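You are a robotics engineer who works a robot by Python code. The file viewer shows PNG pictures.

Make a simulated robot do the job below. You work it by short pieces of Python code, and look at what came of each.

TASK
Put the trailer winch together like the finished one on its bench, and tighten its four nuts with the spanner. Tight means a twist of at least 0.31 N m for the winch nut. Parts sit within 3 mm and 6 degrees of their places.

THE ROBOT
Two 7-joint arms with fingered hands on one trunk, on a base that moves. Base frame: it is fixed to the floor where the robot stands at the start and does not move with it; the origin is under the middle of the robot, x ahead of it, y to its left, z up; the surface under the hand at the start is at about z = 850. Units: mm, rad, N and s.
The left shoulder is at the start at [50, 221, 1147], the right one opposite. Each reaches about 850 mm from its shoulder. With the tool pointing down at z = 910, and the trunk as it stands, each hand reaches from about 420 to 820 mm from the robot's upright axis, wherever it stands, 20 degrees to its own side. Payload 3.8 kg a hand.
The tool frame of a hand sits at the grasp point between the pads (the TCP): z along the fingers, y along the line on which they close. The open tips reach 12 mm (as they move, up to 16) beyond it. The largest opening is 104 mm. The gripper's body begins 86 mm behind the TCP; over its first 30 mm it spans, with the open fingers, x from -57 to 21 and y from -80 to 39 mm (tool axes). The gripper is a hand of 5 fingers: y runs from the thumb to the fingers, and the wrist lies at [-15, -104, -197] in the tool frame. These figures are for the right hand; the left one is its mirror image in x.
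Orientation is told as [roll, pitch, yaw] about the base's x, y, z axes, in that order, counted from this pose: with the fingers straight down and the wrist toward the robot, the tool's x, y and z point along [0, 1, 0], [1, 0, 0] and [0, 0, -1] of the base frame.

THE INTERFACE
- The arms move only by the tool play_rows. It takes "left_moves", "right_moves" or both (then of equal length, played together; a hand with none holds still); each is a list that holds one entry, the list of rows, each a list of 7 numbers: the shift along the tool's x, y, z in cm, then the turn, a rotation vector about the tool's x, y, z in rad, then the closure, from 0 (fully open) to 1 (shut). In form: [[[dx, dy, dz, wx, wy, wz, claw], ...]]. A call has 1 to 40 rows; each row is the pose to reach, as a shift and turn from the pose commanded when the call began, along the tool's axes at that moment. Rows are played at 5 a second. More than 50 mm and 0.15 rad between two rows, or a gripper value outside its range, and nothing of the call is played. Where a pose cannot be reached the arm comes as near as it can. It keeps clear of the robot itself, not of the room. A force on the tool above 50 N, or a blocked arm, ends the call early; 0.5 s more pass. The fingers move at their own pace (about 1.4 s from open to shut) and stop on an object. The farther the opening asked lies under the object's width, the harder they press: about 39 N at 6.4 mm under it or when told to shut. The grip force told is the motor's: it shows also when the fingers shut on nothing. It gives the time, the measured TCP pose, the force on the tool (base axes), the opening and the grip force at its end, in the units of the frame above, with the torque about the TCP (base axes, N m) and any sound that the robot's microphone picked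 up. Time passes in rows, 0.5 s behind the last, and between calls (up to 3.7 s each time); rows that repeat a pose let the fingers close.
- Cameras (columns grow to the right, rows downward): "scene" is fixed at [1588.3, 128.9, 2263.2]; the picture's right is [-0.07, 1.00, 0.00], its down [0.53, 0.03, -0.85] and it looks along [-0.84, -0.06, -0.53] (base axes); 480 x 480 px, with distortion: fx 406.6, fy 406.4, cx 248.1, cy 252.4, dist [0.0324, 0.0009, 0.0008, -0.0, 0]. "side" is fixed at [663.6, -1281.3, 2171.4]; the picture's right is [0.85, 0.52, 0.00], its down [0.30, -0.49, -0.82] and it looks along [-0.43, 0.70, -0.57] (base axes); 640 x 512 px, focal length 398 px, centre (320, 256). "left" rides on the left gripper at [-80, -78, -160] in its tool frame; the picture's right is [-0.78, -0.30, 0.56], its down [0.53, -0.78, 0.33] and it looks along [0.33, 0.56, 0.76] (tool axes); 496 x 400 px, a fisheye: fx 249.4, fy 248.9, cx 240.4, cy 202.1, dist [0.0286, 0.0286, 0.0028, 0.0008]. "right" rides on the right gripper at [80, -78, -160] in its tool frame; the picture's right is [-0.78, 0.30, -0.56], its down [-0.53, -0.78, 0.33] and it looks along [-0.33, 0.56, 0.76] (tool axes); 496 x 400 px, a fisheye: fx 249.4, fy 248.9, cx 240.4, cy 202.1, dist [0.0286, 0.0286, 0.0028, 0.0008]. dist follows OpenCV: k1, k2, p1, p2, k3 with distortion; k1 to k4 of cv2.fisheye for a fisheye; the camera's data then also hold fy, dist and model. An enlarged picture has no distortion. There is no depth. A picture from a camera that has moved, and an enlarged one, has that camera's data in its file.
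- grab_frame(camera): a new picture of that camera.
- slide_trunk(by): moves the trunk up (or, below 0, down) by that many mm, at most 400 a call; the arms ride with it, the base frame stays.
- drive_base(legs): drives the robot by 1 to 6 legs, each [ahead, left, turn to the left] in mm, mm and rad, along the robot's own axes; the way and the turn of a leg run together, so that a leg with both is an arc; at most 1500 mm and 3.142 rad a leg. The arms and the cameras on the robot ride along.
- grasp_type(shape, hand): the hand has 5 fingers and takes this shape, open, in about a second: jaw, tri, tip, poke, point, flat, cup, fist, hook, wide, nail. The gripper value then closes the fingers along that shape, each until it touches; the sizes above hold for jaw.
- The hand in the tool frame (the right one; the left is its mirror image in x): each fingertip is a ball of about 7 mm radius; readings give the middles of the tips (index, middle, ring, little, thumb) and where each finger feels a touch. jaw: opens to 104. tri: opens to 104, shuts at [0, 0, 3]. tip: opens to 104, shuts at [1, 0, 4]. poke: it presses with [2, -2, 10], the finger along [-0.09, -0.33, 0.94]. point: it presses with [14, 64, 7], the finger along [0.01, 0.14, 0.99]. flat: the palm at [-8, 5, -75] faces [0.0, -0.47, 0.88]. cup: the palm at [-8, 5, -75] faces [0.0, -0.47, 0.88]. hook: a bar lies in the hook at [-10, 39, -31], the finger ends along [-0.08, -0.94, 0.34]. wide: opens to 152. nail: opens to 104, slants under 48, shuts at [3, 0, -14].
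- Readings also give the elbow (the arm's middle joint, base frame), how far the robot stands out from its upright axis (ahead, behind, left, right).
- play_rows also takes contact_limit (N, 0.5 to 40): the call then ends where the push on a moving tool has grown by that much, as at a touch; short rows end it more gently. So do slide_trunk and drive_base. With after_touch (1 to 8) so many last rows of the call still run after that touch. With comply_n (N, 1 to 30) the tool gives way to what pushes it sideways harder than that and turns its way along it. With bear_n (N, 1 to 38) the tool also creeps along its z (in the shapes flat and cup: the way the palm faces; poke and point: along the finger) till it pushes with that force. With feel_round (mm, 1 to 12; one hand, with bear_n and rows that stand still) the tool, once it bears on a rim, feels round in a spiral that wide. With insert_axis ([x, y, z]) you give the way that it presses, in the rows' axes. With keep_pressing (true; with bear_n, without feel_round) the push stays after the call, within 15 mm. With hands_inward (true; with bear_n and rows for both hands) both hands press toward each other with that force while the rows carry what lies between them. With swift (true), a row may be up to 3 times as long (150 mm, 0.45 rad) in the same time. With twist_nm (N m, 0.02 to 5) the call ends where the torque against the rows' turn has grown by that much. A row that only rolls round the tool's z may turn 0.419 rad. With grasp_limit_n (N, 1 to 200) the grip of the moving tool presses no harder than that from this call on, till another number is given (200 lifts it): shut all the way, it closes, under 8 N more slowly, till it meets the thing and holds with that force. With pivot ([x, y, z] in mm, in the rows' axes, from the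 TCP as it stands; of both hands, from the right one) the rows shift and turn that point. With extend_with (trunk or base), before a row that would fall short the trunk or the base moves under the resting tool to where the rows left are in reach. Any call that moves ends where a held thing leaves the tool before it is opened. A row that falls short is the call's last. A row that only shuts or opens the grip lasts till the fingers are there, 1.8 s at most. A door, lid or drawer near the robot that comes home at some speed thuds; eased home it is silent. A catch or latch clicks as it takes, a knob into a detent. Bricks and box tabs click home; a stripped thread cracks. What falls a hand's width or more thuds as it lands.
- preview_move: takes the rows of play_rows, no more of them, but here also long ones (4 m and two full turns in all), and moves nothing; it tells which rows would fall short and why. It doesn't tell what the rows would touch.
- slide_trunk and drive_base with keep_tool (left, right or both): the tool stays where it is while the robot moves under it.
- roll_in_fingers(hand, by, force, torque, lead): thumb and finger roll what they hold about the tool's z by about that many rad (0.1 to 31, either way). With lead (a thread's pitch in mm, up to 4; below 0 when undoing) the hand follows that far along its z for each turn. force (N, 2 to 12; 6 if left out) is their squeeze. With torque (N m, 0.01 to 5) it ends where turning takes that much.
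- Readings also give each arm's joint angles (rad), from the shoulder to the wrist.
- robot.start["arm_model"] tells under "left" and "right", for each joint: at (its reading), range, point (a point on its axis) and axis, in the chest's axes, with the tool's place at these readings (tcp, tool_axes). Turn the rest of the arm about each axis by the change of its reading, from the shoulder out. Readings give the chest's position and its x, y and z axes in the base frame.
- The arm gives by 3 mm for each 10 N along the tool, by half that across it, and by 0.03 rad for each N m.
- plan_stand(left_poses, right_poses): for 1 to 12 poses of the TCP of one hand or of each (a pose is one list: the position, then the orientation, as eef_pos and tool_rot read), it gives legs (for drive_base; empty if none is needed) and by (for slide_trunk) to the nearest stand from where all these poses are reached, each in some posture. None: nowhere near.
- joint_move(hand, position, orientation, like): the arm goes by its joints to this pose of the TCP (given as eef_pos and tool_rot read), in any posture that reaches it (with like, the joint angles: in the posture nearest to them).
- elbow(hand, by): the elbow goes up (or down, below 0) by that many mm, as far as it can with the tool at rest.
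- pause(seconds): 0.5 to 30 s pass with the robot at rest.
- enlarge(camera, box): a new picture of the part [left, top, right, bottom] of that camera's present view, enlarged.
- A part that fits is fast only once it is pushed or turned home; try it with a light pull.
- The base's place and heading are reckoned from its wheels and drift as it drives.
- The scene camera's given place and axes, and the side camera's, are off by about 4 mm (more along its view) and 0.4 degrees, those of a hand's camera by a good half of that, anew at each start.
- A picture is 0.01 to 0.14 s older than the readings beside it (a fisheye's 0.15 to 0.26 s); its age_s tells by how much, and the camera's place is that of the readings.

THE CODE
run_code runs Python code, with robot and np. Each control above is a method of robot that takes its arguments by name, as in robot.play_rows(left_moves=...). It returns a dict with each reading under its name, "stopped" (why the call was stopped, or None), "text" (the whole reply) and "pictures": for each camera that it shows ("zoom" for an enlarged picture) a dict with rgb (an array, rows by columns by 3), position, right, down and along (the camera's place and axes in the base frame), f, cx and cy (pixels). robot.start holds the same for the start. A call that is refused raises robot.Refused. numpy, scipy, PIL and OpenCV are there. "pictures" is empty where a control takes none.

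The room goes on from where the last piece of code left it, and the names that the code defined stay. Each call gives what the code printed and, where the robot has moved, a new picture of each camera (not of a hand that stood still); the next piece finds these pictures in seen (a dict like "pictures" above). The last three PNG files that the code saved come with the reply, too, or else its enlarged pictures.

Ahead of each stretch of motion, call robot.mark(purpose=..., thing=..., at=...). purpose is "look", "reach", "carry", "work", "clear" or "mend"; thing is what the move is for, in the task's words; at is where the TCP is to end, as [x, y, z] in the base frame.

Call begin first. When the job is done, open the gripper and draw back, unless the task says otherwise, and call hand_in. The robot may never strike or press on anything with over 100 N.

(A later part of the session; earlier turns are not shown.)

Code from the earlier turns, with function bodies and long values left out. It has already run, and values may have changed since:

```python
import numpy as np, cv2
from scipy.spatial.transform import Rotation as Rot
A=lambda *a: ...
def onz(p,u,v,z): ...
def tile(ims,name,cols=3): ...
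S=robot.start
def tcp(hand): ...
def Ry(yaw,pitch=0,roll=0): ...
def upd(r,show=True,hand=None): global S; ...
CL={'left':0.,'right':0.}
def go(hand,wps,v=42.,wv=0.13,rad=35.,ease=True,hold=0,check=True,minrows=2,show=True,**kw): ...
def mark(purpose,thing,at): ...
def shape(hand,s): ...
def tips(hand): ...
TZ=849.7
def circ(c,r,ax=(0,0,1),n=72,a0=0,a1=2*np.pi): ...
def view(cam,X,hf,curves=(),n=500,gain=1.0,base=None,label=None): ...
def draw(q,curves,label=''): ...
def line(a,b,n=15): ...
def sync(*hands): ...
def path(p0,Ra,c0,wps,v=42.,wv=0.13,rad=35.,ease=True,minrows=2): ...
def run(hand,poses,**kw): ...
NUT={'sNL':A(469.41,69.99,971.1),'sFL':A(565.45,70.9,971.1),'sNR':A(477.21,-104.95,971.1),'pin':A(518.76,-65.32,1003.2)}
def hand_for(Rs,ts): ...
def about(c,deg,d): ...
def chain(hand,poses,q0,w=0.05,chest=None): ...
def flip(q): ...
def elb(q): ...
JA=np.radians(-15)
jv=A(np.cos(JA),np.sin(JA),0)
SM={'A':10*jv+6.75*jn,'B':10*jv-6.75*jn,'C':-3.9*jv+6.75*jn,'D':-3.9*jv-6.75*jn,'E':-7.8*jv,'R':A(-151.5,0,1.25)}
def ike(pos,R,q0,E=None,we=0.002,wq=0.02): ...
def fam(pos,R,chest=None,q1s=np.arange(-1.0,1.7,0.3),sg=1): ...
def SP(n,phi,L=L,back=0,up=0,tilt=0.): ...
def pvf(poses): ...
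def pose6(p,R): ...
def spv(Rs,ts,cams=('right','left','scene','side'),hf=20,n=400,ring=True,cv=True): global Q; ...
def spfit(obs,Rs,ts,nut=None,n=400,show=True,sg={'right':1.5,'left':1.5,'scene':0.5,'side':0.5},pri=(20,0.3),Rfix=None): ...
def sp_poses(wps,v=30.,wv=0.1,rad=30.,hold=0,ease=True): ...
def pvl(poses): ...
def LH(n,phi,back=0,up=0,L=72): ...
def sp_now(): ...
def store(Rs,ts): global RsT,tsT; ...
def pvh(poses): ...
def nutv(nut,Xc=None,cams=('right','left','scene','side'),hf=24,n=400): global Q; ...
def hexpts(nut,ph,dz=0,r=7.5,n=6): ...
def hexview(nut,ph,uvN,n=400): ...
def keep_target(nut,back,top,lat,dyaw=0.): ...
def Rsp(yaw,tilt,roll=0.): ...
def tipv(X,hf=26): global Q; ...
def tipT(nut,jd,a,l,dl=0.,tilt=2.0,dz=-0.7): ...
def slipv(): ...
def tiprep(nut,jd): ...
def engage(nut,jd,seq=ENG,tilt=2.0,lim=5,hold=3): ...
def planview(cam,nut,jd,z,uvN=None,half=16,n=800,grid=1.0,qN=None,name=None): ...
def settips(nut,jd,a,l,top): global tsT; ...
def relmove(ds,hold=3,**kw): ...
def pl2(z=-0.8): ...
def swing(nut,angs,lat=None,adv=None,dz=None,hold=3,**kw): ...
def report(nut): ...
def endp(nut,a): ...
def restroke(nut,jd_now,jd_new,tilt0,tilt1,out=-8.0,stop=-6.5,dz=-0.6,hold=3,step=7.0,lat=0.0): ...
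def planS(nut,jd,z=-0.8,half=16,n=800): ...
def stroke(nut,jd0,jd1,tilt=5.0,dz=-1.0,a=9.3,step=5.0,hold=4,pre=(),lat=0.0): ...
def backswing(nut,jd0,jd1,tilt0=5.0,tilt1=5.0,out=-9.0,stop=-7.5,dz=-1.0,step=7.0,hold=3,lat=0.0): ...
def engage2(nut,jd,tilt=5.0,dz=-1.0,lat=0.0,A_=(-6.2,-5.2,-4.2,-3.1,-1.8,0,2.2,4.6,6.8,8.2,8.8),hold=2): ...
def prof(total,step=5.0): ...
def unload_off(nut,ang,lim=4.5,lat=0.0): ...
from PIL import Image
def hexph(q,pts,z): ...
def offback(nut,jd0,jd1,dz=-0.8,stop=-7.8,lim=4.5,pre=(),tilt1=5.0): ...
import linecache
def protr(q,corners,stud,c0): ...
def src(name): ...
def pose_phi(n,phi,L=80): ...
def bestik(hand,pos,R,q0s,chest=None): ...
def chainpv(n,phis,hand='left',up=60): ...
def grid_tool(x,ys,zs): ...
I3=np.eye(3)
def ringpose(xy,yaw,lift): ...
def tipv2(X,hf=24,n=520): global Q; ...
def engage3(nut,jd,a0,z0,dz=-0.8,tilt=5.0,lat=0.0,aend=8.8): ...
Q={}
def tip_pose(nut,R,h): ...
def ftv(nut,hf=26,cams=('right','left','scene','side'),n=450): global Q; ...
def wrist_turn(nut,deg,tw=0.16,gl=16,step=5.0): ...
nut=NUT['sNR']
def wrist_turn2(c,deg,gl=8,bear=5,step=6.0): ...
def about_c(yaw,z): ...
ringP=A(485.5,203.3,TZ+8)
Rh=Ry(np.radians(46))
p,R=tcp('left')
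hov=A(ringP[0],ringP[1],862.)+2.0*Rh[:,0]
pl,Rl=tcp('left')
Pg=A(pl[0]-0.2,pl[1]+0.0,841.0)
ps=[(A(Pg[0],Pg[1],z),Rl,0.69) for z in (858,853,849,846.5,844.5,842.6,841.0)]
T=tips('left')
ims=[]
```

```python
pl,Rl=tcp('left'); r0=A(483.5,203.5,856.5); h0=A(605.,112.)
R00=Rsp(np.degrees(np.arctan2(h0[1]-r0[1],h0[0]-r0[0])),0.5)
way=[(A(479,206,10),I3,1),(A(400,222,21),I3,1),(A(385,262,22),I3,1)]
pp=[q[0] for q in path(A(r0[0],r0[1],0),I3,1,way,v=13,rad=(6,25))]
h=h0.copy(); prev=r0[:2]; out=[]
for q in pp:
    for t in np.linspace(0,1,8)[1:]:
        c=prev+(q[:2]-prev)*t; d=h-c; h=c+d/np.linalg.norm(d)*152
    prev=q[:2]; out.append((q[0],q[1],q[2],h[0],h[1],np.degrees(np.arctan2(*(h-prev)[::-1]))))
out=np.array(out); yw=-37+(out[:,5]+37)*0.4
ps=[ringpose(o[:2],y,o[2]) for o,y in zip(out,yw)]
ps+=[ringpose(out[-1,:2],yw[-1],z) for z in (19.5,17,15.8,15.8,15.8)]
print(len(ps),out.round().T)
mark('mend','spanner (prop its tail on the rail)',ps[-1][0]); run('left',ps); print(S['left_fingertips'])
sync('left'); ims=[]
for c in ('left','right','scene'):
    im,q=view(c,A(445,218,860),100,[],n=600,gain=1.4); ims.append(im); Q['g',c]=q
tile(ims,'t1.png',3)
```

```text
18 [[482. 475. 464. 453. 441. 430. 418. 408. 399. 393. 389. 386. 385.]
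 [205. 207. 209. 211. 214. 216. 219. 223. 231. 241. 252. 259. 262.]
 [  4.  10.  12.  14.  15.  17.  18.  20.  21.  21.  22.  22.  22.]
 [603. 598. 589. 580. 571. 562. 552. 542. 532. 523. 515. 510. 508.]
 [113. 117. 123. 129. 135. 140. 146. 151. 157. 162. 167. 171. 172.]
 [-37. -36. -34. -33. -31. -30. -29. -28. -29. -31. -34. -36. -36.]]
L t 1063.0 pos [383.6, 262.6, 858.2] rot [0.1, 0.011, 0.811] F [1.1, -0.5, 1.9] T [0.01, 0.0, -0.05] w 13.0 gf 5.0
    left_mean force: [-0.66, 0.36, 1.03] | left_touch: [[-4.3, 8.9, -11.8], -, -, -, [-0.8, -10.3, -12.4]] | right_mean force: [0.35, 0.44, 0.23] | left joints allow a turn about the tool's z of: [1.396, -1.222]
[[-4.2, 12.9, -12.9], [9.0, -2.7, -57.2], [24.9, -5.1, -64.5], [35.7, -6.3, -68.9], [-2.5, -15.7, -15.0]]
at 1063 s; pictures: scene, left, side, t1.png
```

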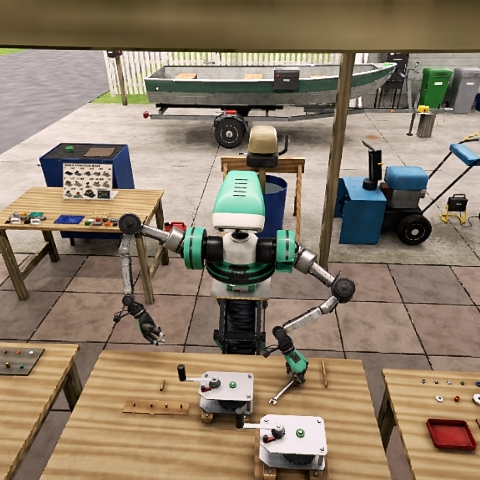

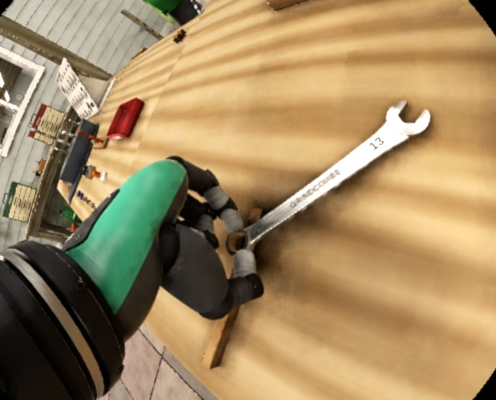

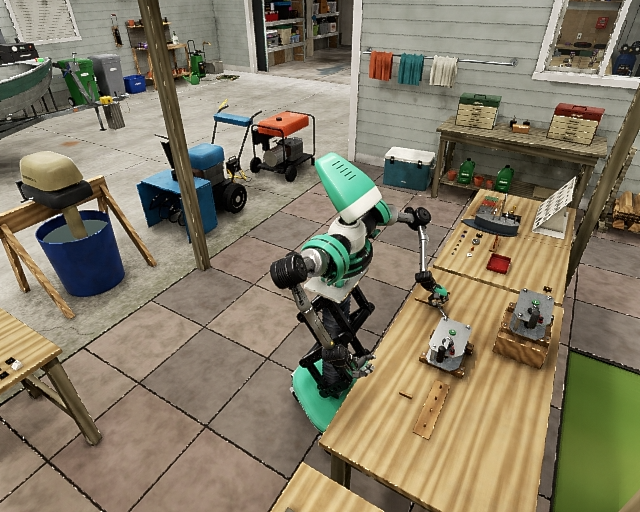

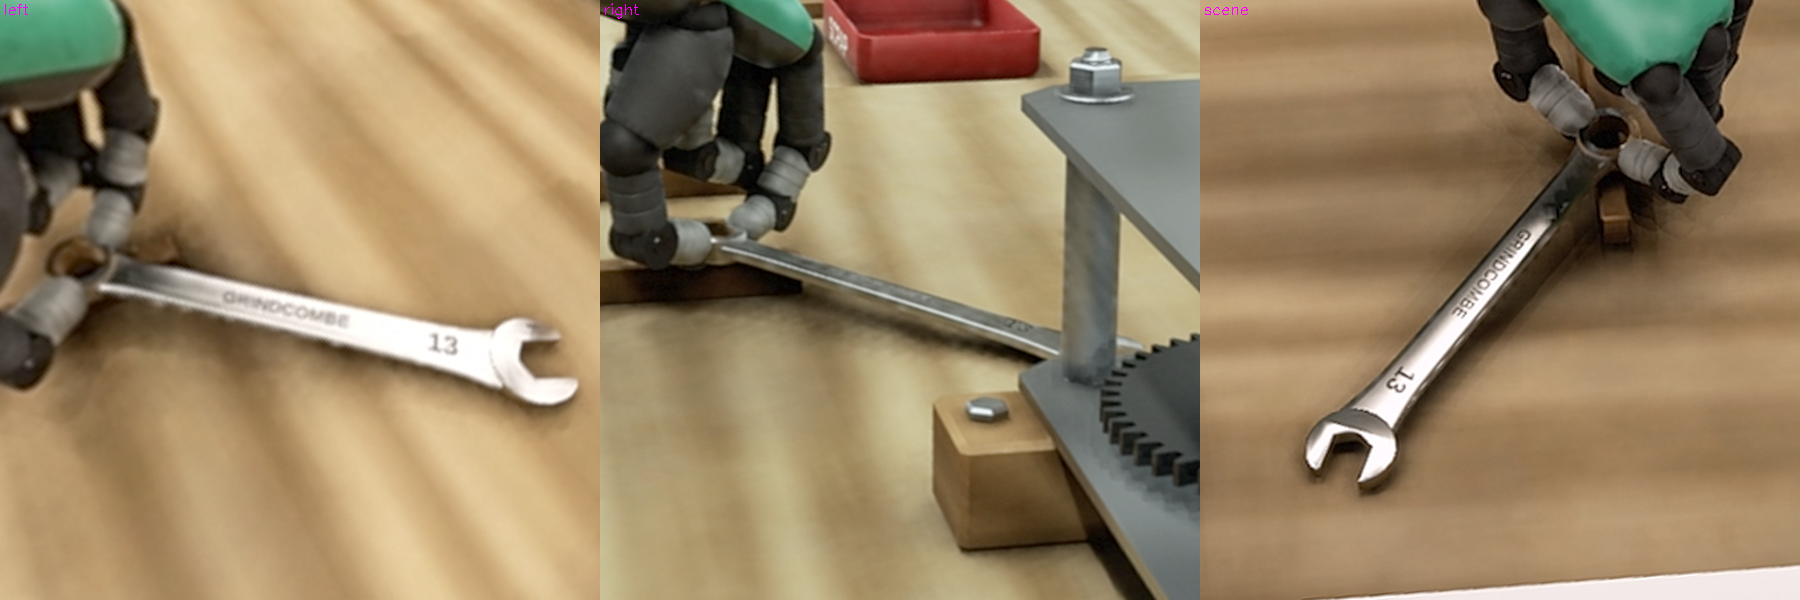

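```python
j0=onz(Q['g','scene'],150,455,TZ+6.5); print(j0)
pl,Rl=tcp('left'); hov=A(445,218,912); mark('clear','spanner',hov)
Rt=Rsp(-37,5.8)@np.diag([-1,1,-1.])
ps=[(pl,Rl,0.8),(pl+[0,0,1],Rl,0.68)]+path(pl+[0,0,1],Rl,0.68,[(pl+[0,0,32],Rl,0.68),(hov,Rt,0.68)],v=22,wv=0.12,rad=18)
run('left',ps)
shape('left','tri')
sync('left'); print(tcp('left')[0])
print(src('sp_curves')); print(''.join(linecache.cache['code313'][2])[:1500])
```

```text
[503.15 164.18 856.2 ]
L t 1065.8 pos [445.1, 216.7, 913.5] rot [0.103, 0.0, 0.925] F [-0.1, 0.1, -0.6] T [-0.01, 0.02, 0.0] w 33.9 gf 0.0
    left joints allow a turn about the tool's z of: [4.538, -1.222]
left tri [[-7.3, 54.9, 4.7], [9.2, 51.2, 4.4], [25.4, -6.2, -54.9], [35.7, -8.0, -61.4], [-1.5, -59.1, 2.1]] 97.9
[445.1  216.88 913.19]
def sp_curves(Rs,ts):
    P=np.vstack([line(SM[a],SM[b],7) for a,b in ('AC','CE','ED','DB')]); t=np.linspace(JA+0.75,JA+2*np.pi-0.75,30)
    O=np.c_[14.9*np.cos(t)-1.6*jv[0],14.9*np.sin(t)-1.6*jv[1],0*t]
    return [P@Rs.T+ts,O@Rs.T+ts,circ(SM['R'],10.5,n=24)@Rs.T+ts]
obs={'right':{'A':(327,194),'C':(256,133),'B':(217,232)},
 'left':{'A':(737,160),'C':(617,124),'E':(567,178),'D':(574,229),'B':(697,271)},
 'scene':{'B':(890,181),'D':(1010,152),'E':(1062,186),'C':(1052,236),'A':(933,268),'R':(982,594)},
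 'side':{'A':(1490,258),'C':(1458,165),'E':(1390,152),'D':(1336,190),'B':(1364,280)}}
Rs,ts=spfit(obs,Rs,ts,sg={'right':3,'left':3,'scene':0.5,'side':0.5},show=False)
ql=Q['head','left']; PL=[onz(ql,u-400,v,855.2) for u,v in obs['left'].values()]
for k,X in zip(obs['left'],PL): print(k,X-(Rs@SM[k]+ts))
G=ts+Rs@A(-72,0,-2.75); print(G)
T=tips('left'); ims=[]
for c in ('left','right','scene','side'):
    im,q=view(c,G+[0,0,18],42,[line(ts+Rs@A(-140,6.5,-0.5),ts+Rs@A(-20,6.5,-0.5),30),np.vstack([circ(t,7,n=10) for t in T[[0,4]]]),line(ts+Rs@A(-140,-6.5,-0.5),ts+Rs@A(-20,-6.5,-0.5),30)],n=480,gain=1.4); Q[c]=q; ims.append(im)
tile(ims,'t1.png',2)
at 1067 s; pictures: scene, left, side
```

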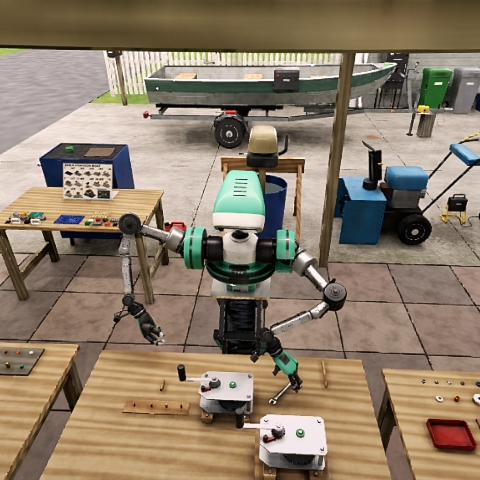

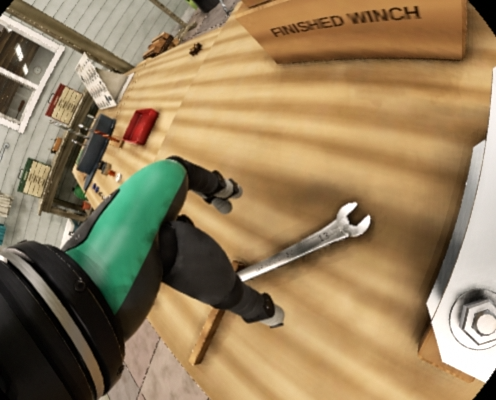

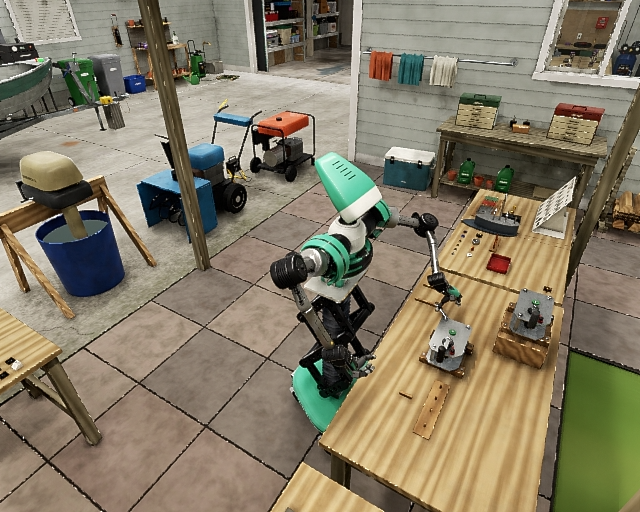

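```python
def set_side(s):
    global JA,jv,SM
    JA=np.radians(15.*s); jv=A(np.cos(JA),np.sin(JA),0); w=A(-np.sin(JA),np.cos(JA),0)
    SM={'A':10*jv+6.75*w,'B':10*jv-6.75*w,'C':-3.9*jv+6.75*w,'D':-3.9*jv-6.75*w,'E':-7.5*jv,'R':A(-151.5,0,1.25)}
set_side(1)
Rs=Rsp(-38.5,5.7); ts=A(j0[0],j0[1],856.3); spv(Rs,ts,hf=26)
```

```text
at 1070 s; pictures: t1.png
```

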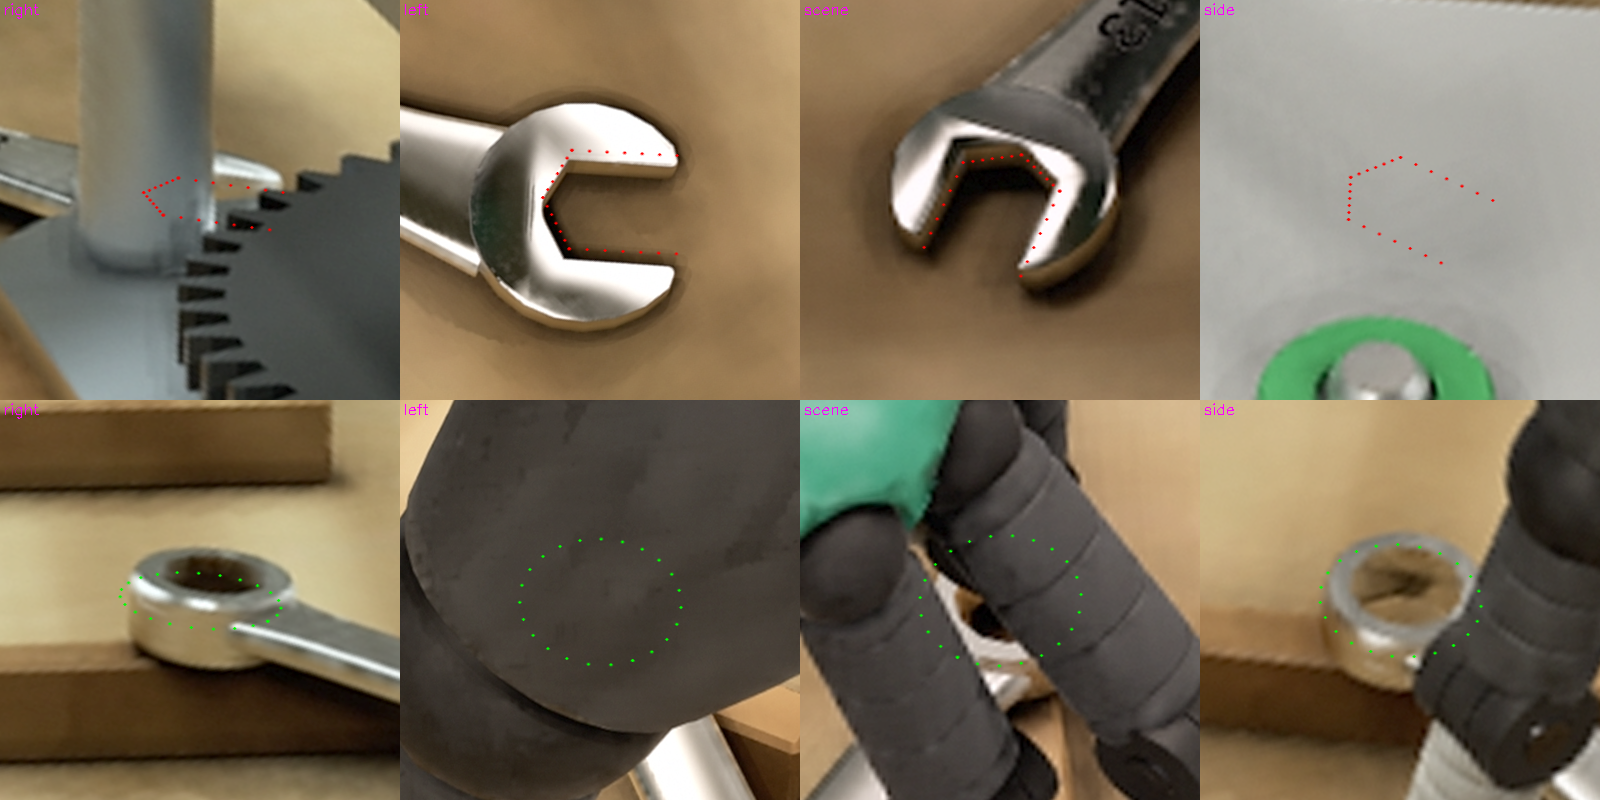

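```python
obs={'left':{'A':(676,164),'B':(672,268),'C':(568,160),'D':(564,258),'E':(543,206)},
'scene':{'B':(923,236),'D':(962,148),'E':(1021,143),'C':(1059,182),'A':(1020,266)},
'side':{'R':(1404,585)},'right':{'R':(211,575)}}
Rs,ts=spfit(obs,Rs,ts,sg={'right':4,'left':1.5,'scene':0.7,'side':0.7},show=False); print('ring',ts+Rs@SM['R'])
e=np.degrees(Rot.from_matrix(Rs).as_euler('ZYX'))
ts[2]=856.6; Rs=Rsp(e[0],5.7,float(np.clip(e[2],-1.5,1.5))*0.5)
Rt=Rs@np.diag([-1,1,-1.])@Rot.from_euler('x',np.radians(-2.5)).as_matrix()
G=ts+Rs@A(-78,0,-2.75); Pg=G-Rt@A(0,-0.8,3.35)
mark('reach','spanner',Pg)
pl,Rl=tcp('left'); zt=Rt[:,2]; Pu=Pg-17*zt
ps=[(pl+(Pu-pl)*t,Rt,c) for t,c in zip((0.1,0.25,0.42,0.6,0.76,0.9,1.0),(0.15,0.3,0.45,0.6,0.72,0.8,0.8))]
ps+=[(Pg-d*zt,Rt,0.8) for d in (13,9,5.5,2.8,1.2,0.8,0.8,0.8,0.8)]
run('left',ps,contact_limit=4); print(S['left_fingertips'])
tipv2(G)
def tipr(G,name='t2.png'):
    T=tips('left'); im,q=view('right',G+[0,0,1],26,[],n=1040,gain=1.5); cam=q['position']; cs=[]
    for t in T[[0,1,4]]:
        d=(t-cam)/np.linalg.norm(t-cam); e1=np.cross(d,[0,0,1]); e1/=np.linalg.norm(e1); e2=np.cross(d,e1)
        cs.append(np.array([t+7.3*(np.cos(a)*e1+np.sin(a)*e2) for a in np.linspace(0,2*np.pi,28,endpoint=False)]))
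    Image.fromarray(draw(q,[np.vstack(cs),line(ts+Rs@A(-110,0,-2.75),ts+Rs@A(-45,0,-2.75),30)],'right')).save(name)
tipr(G)
```

```text
jaw at [502.19 163.78 857.46] jaw dir,tilt(down+),roll [-24.25   5.97   0.87] shank [-39.34   5.99  -0.71] sd deg [1.49 1.18 0.49]
 res [2.6 3.2 1.  0.8 4.3 0.5 1.5 0.4 0.8 0.7 0.2 0. ] view shifts [ 0.3  1.   0.4  0.1 -0.1  0.1  1.  -1. ]
ring [385.76 259.21 874.51]
L t 1073.6 pos [443.0, 216.1, 864.3] rot [0.1, -0.034, 0.881] F [0.8, 0.0, 0.4] T [-0.04, 0.02, 0.02] w 19.9 gf 0.2
    left_mean force: [-0.02, -0.06, -0.22] | right_mean force: [0.0, -0.19, -0.19] | left joints allow a turn about the tool's z of: [1.571, -1.222]
[[-7.7, 17.5, 4.0], [8.8, 17.8, 4.7], [25.4, -6.2, -54.9], [35.7, -8.0, -61.4], [-0.2, -17.9, 2.4]]
tips in spanner frame [[-72.11  20.03  -2.81]
 [-88.61  20.39  -3.51]
 [-79.66 -15.39  -2.64]]
at 1074 s; pictures: scene, left, side, t1.png, t2.png
```

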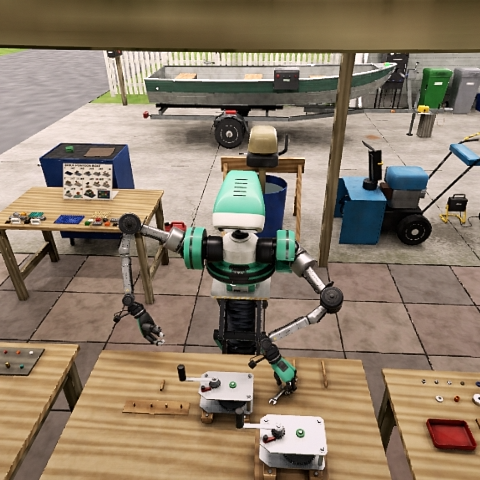

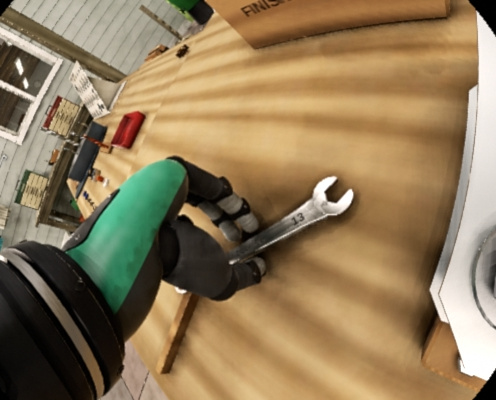

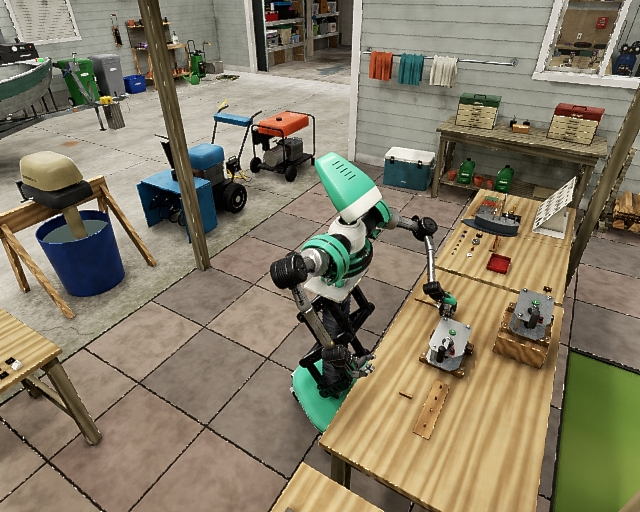

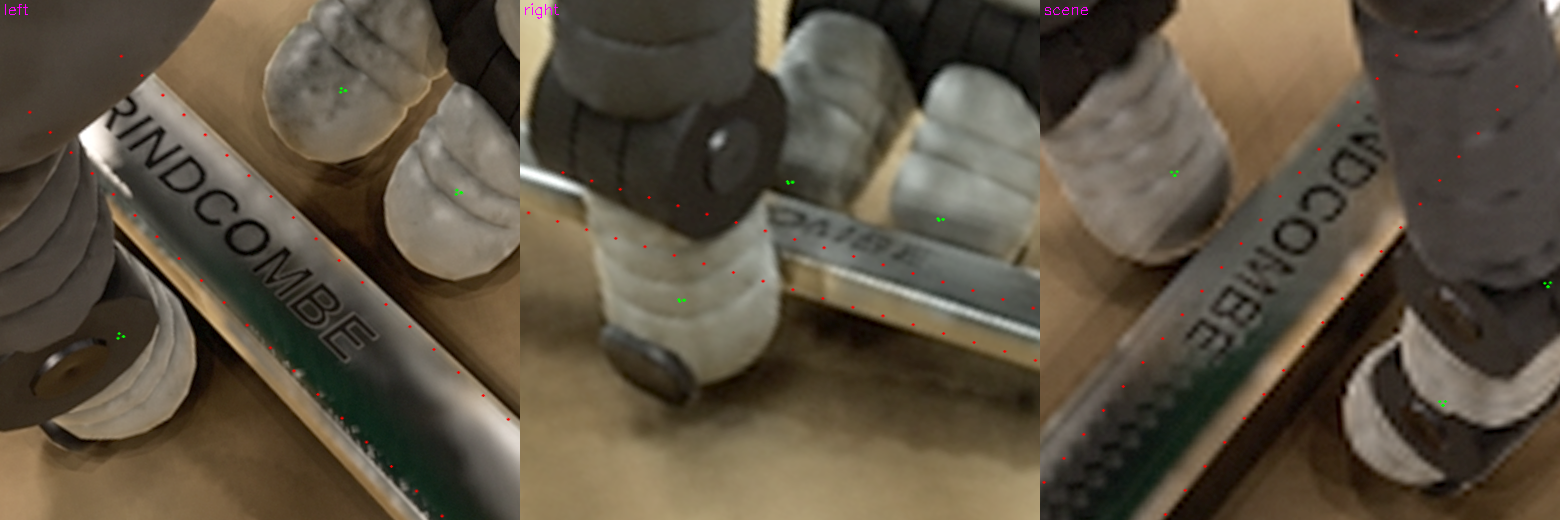

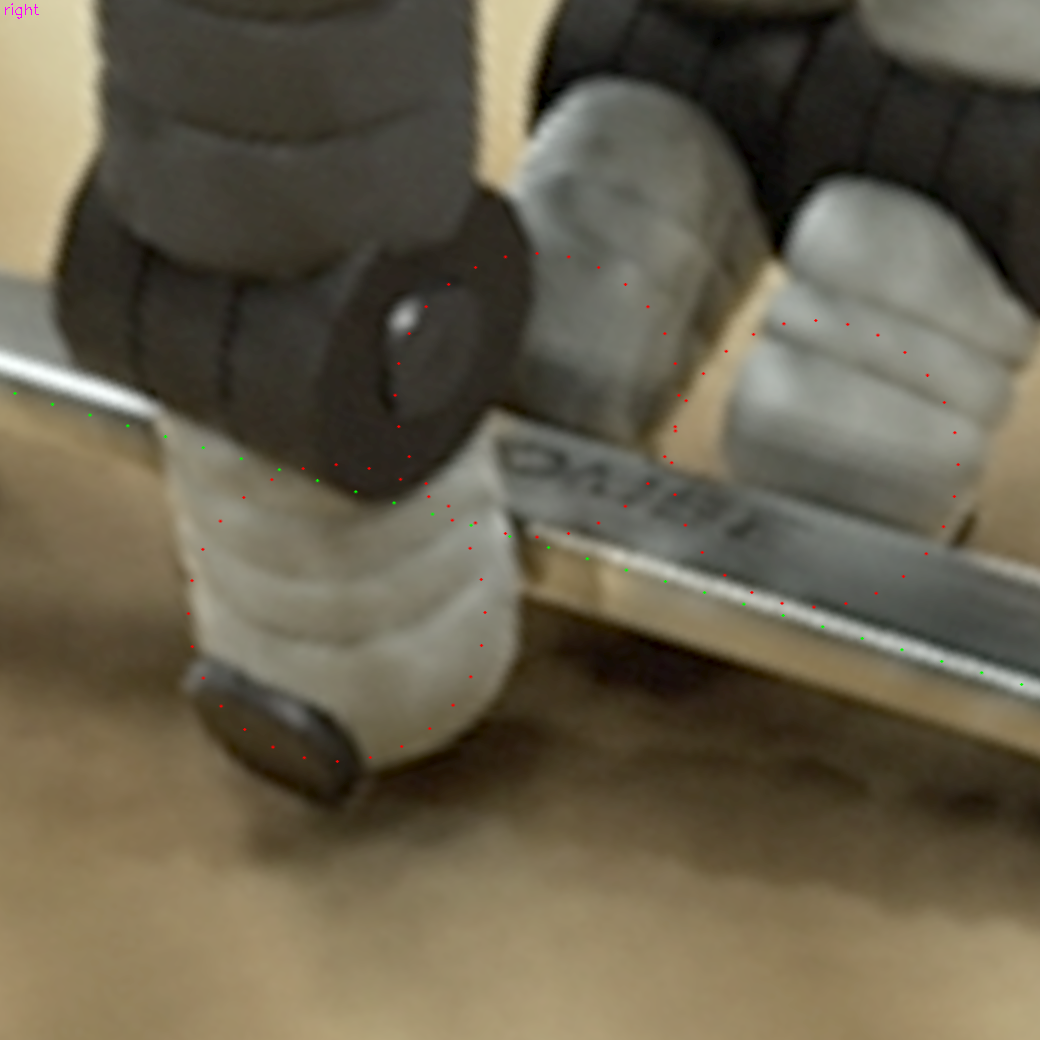

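```python
pl,Rl=tcp('left'); P=pl-1.3*Rs[:,1]+0.7*Rs[:,2]; mark('reach','spanner',P)
run('left',[(P,Rl,0.82)]+[(P,Rl,1.0)]*4,grasp_limit_n=6); print(S['left_fingertips'])
tipr(G); tipv2(G); import shutil; shutil.copy('t1.png','t3.png')
Rs0,ts0=Rs,ts; spv(Rs,ts,hf=26)
```

```text
L t 1075.3 pos [441.6, 213.3, 866.0] rot [0.1, -0.034, 0.881] F [0.5, 0.5, -0.2] T [0.01, -0.04, -0.01] w 7.4 gf 6.0
    left_mean force: [0.21, 0.13, -0.01] | left_touch: [[-10.0, 6.0, 3.7], [9.2, 7.1, 4.2], -, -, [-0.5, -6.8, 3.5]] | right_mean force: [-0.09, -0.14, -0.22] | left joints allow a turn about the tool's z of: [1.571, -1.222]
[[-9.7, 11.2, 4.6], [7.6, 12.8, 4.0], [24.6, -7.1, -62.5], [36.4, -7.7, -67.6], [-0.8, -13.4, 2.5]]
tips in spanner frame [[-68.81  12.06  -2.49]
 [-86.11  13.65  -1.84]
 [-77.74 -12.6   -1.4 ]]
at 1075 s; pictures: scene, left, side, t2.png, t3.png, t1.png
```

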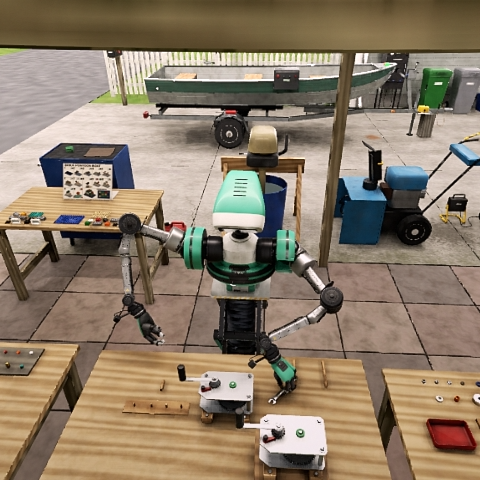

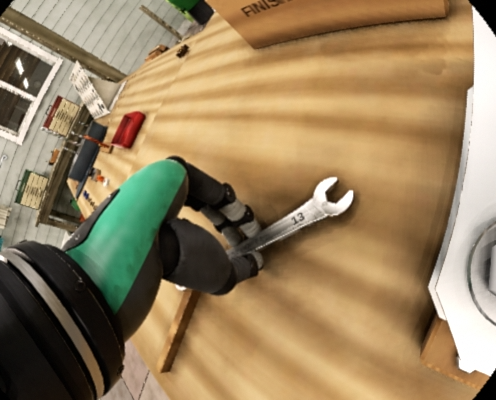

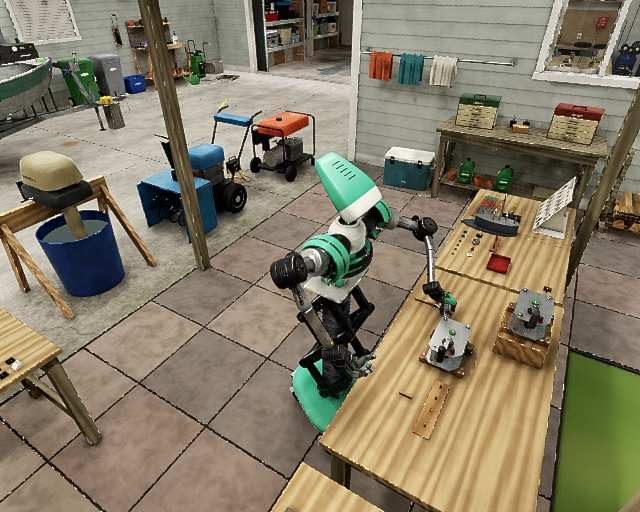

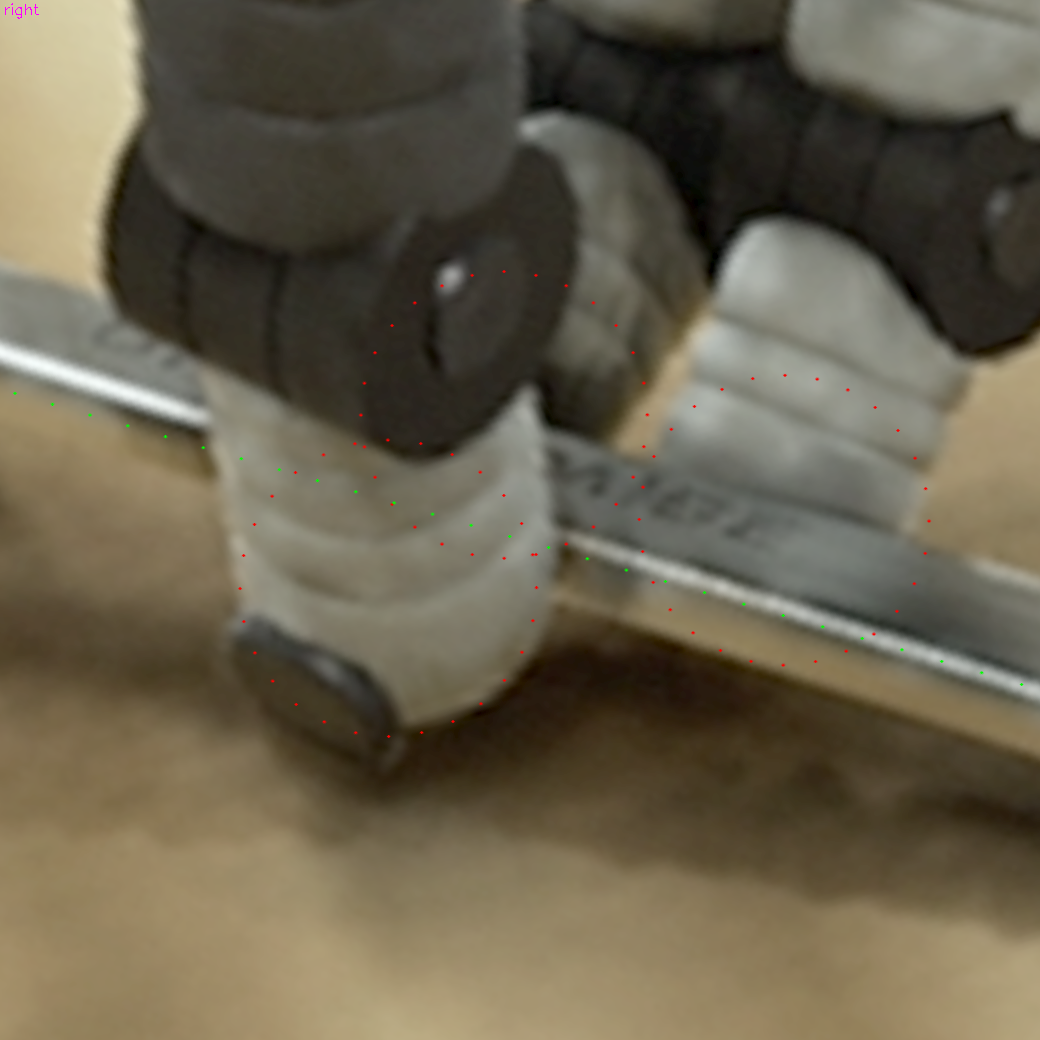

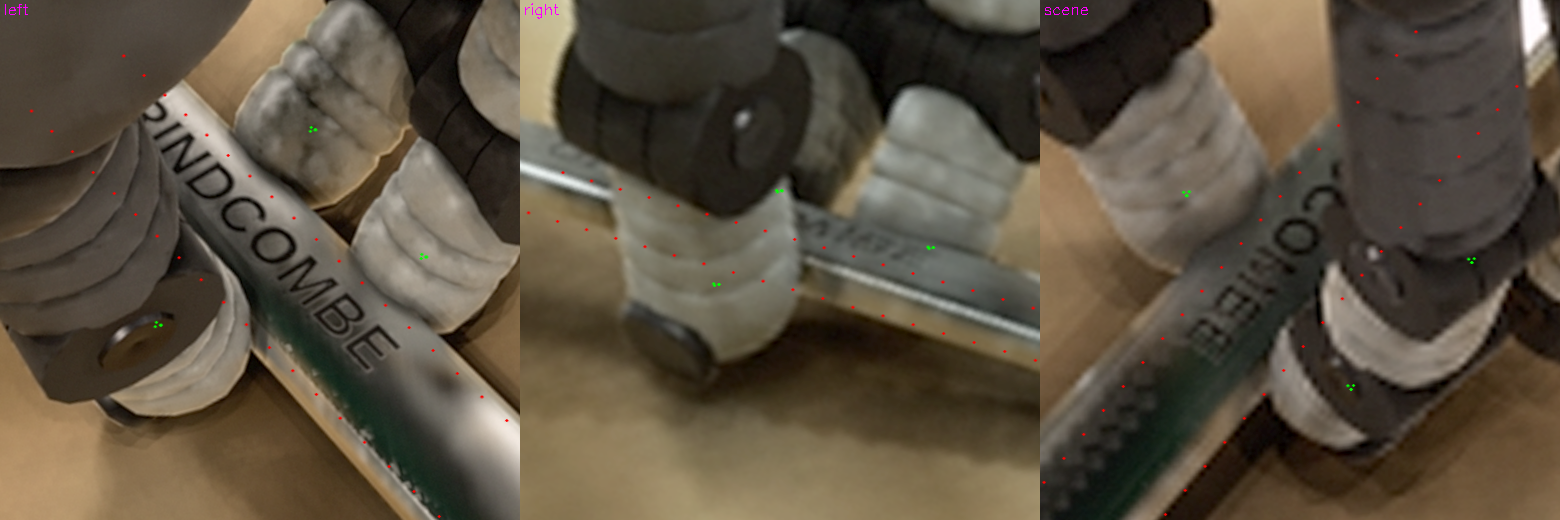

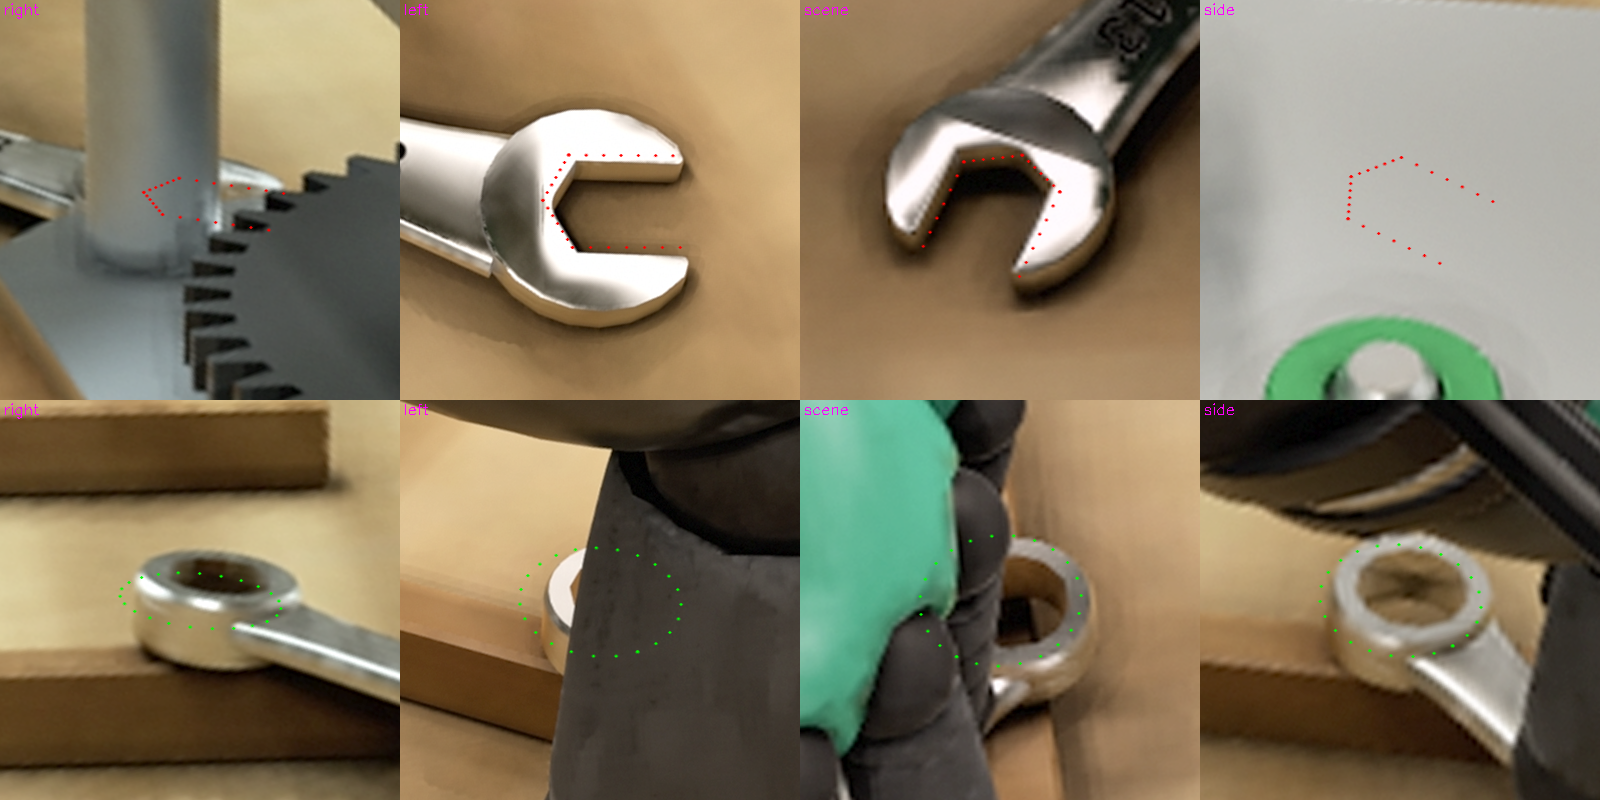

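```python
obs={'left':{'A':(681,163),'B':(686,257),'C':(574,161),'D':(579,252),'E':(552,205)},
'scene':{'B':(915,235),'D':(957,149),'E':(1018,143),'C':(1054,185),'A':(1014,268),'R':(1016,598)},
'side':{'R':(1412,587)},'right':{'R':(216,578)}}
Rs,ts=spfit(obs,Rs,ts,sg={'right':4,'left':1.5,'scene':0.7,'side':0.7},show=False); store(Rs,ts)
REFL=robot.enlarge(camera='left',box=[225,160,365,275])['pictures']['zoom']['rgb']
def slipv():
    im=robot.enlarge(camera='left',box=[225,160,365,275])['pictures']['zoom']['rgb']; tile([REFL,im],'t3.png',2)
nut=NUT['sNR']; jd=-1.6; TL=7.0
pl,Rl=tcp('left')
pre=[(pl+[0,0,z],Rl,1.0) for z in (1.5,5,10)]
W_=[(Rsp(-39,5.5),A(490,160,898)),(Rsp(-30,5.5),A(392,112,905)),(Rsp(-20,6),A(392,-75,920)),(Rsp(-17,7),A(425,-103,984)),tipT(nut,jd,-13,0,0,TL,7.0)]
pp=path(ts+[0,0,10],Rs,1.0,[(t,R_,1.0) for R_,t in W_],v=16,wv=0.04,rad=(18,45,50,14))
ps=pre+[hand_for(R_,t)+(1.0,) for t,R_,c in pp]; ps+=[ps[-1]]*3
print(len(ps),pvh(ps[:40])); print(A([q[0] for q in ps]).round(0).T); print(A([q[0] for q in pp]).round(0).T)
st=[hand_for(*tipT(nut,j_,9,0,0,TL,-0.6))+(1.0,) for j_ in np.linspace(jd,jd-80,9)]
print(pvh(ps[::3]+st))
```

```text
jaw at [501.5  162.89 857.38] jaw dir,tilt(down+),roll [-25.45   6.36  -0.67] shank [-40.53   5.97  -2.3 ] sd deg [1.05 0.78 0.32]
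 res [1.2 2.  2.5 0.6 2.7 0.7 1.  1.1 1.  1.4 0.4 0.2 0. ] view shifts [ 1.2  0.3  0.2 -0.3 -0.1  0.1  0.8 -1. ]
in hand: jaw [-78.49  -1.76   0.87] ZYX [-1.13  0.29 -4.14] pinch in spanner [-73.22  -0.56  -3.1 ]
34 every row is in reach
[[442. 442. 442. 440. 435. 424. 409. 394. 379. 364. 350. 338. 329. 325. 323. 322. 322. 321. 321. 320. 320. 320. 322. 325. 330. 336. 342. 351. 366. 376. 380.
  380. 380. 380.]
 [214. 214. 214. 213. 211. 206. 198. 190. 181. 173. 163. 150. 135. 118. 101.  85.  68.  51.  34.  18.   1. -16. -32. -46. -58. -65. -72. -78. -81. -81. -82.
  -82. -82. -82.]
 [868. 871. 876. 882. 893. 904. 907. 908. 909. 910. 912. 913. 914. 916. 917. 918. 920. 921. 922. 924. 925. 928. 933. 940. 951. 964. 977. 989. 991. 989. 988.
  988. 988. 988.]]
[[ 499.  495.  485.  471.  457.  443.  429.  416.  405.  397.  393.  392.  392.  392.  392.  392.  392.  392.  393.  395.  398.  403.  410.  417.  425.  440.
   450.  454.]
 [ 162.  161.  157.  151.  144.  137.  130.  121.  110.   96.   81.   65.   50.   34.   18.    2.  -13.  -29.  -45.  -59.  -73.  -83.  -90.  -96. -101. -104.
  -104. -104.]
 [ 873.  885.  896.  899.  900.  901.  902.  904.  905.  906.  907.  909.  910.  911.  913.  914.  915.  916.  919.  924.  931.  942.  954.  968.  979.  981.
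   979.  978.]]
every row is in reach
at 1075 s; pictures: scene, side, 3711_zoom.png
```

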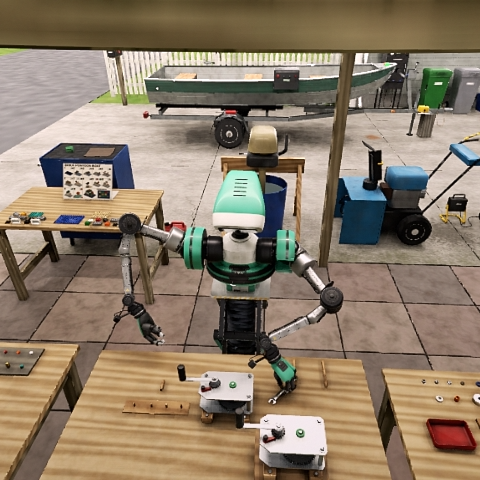

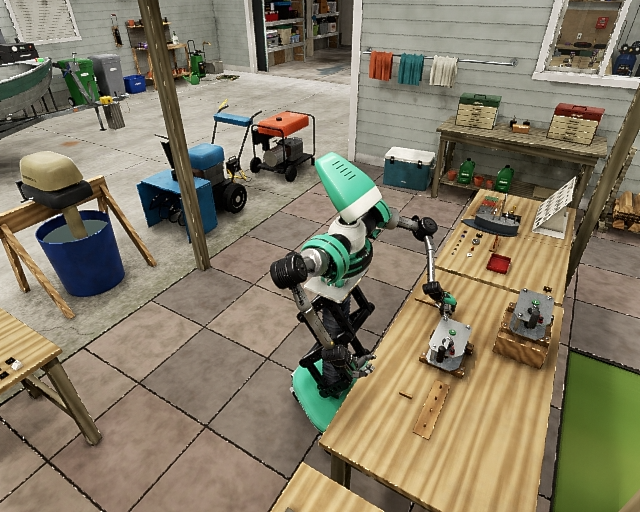

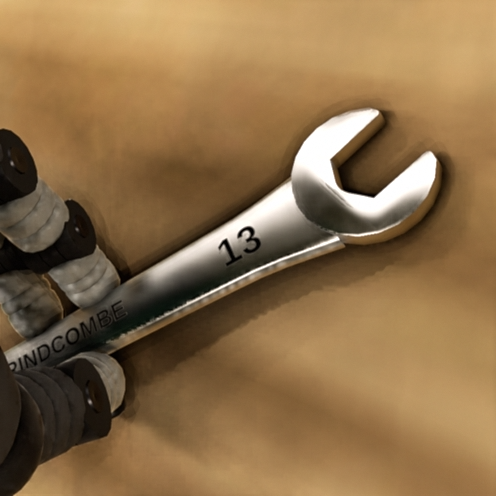

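```python
mark('carry','spanner to the near-right nut',ps[-1][0])
run('left',ps); print(S['left_fingertips'],S['left_joint angles']); sync('left'); tiprep(nut,jd); nutv(nut,hf=26); slipv()
```

```text
L t 1082.2 pos [378.5, -82.9, 987.2] rot [0.115, -0.048, 1.291] F [-0.1, -0.6, -0.4] T [-0.02, 0.03, -0.02] w 7.4 gf 5.9
    left_mean force: [0.25, -0.06, -0.53] | left_touch: [[-8.7, 6.6, 4.2], [8.5, 6.3, 3.8], -, -, [-1.3, -6.9, 3.0]] | right_mean force: [0.36, 0.2, -0.08] | left joints allow a turn about the tool's z of: [5.061, -0.524]
[[-9.7, 11.2, 4.6], [8.5, 11.0, 4.5], [25.5, -3.4, -65.4], [37.2, -5.2, -71.3], [-0.1, -12.2, 3.3]] [1.574, -0.258, -1.843, 1.22, 1.471, -1.995, 2.716]
tips: along -14.39 across -0.67, turned -0.1 deg, top 5.55
at 1082 s; pictures: scene, left, side, t1.png, t3.png
```

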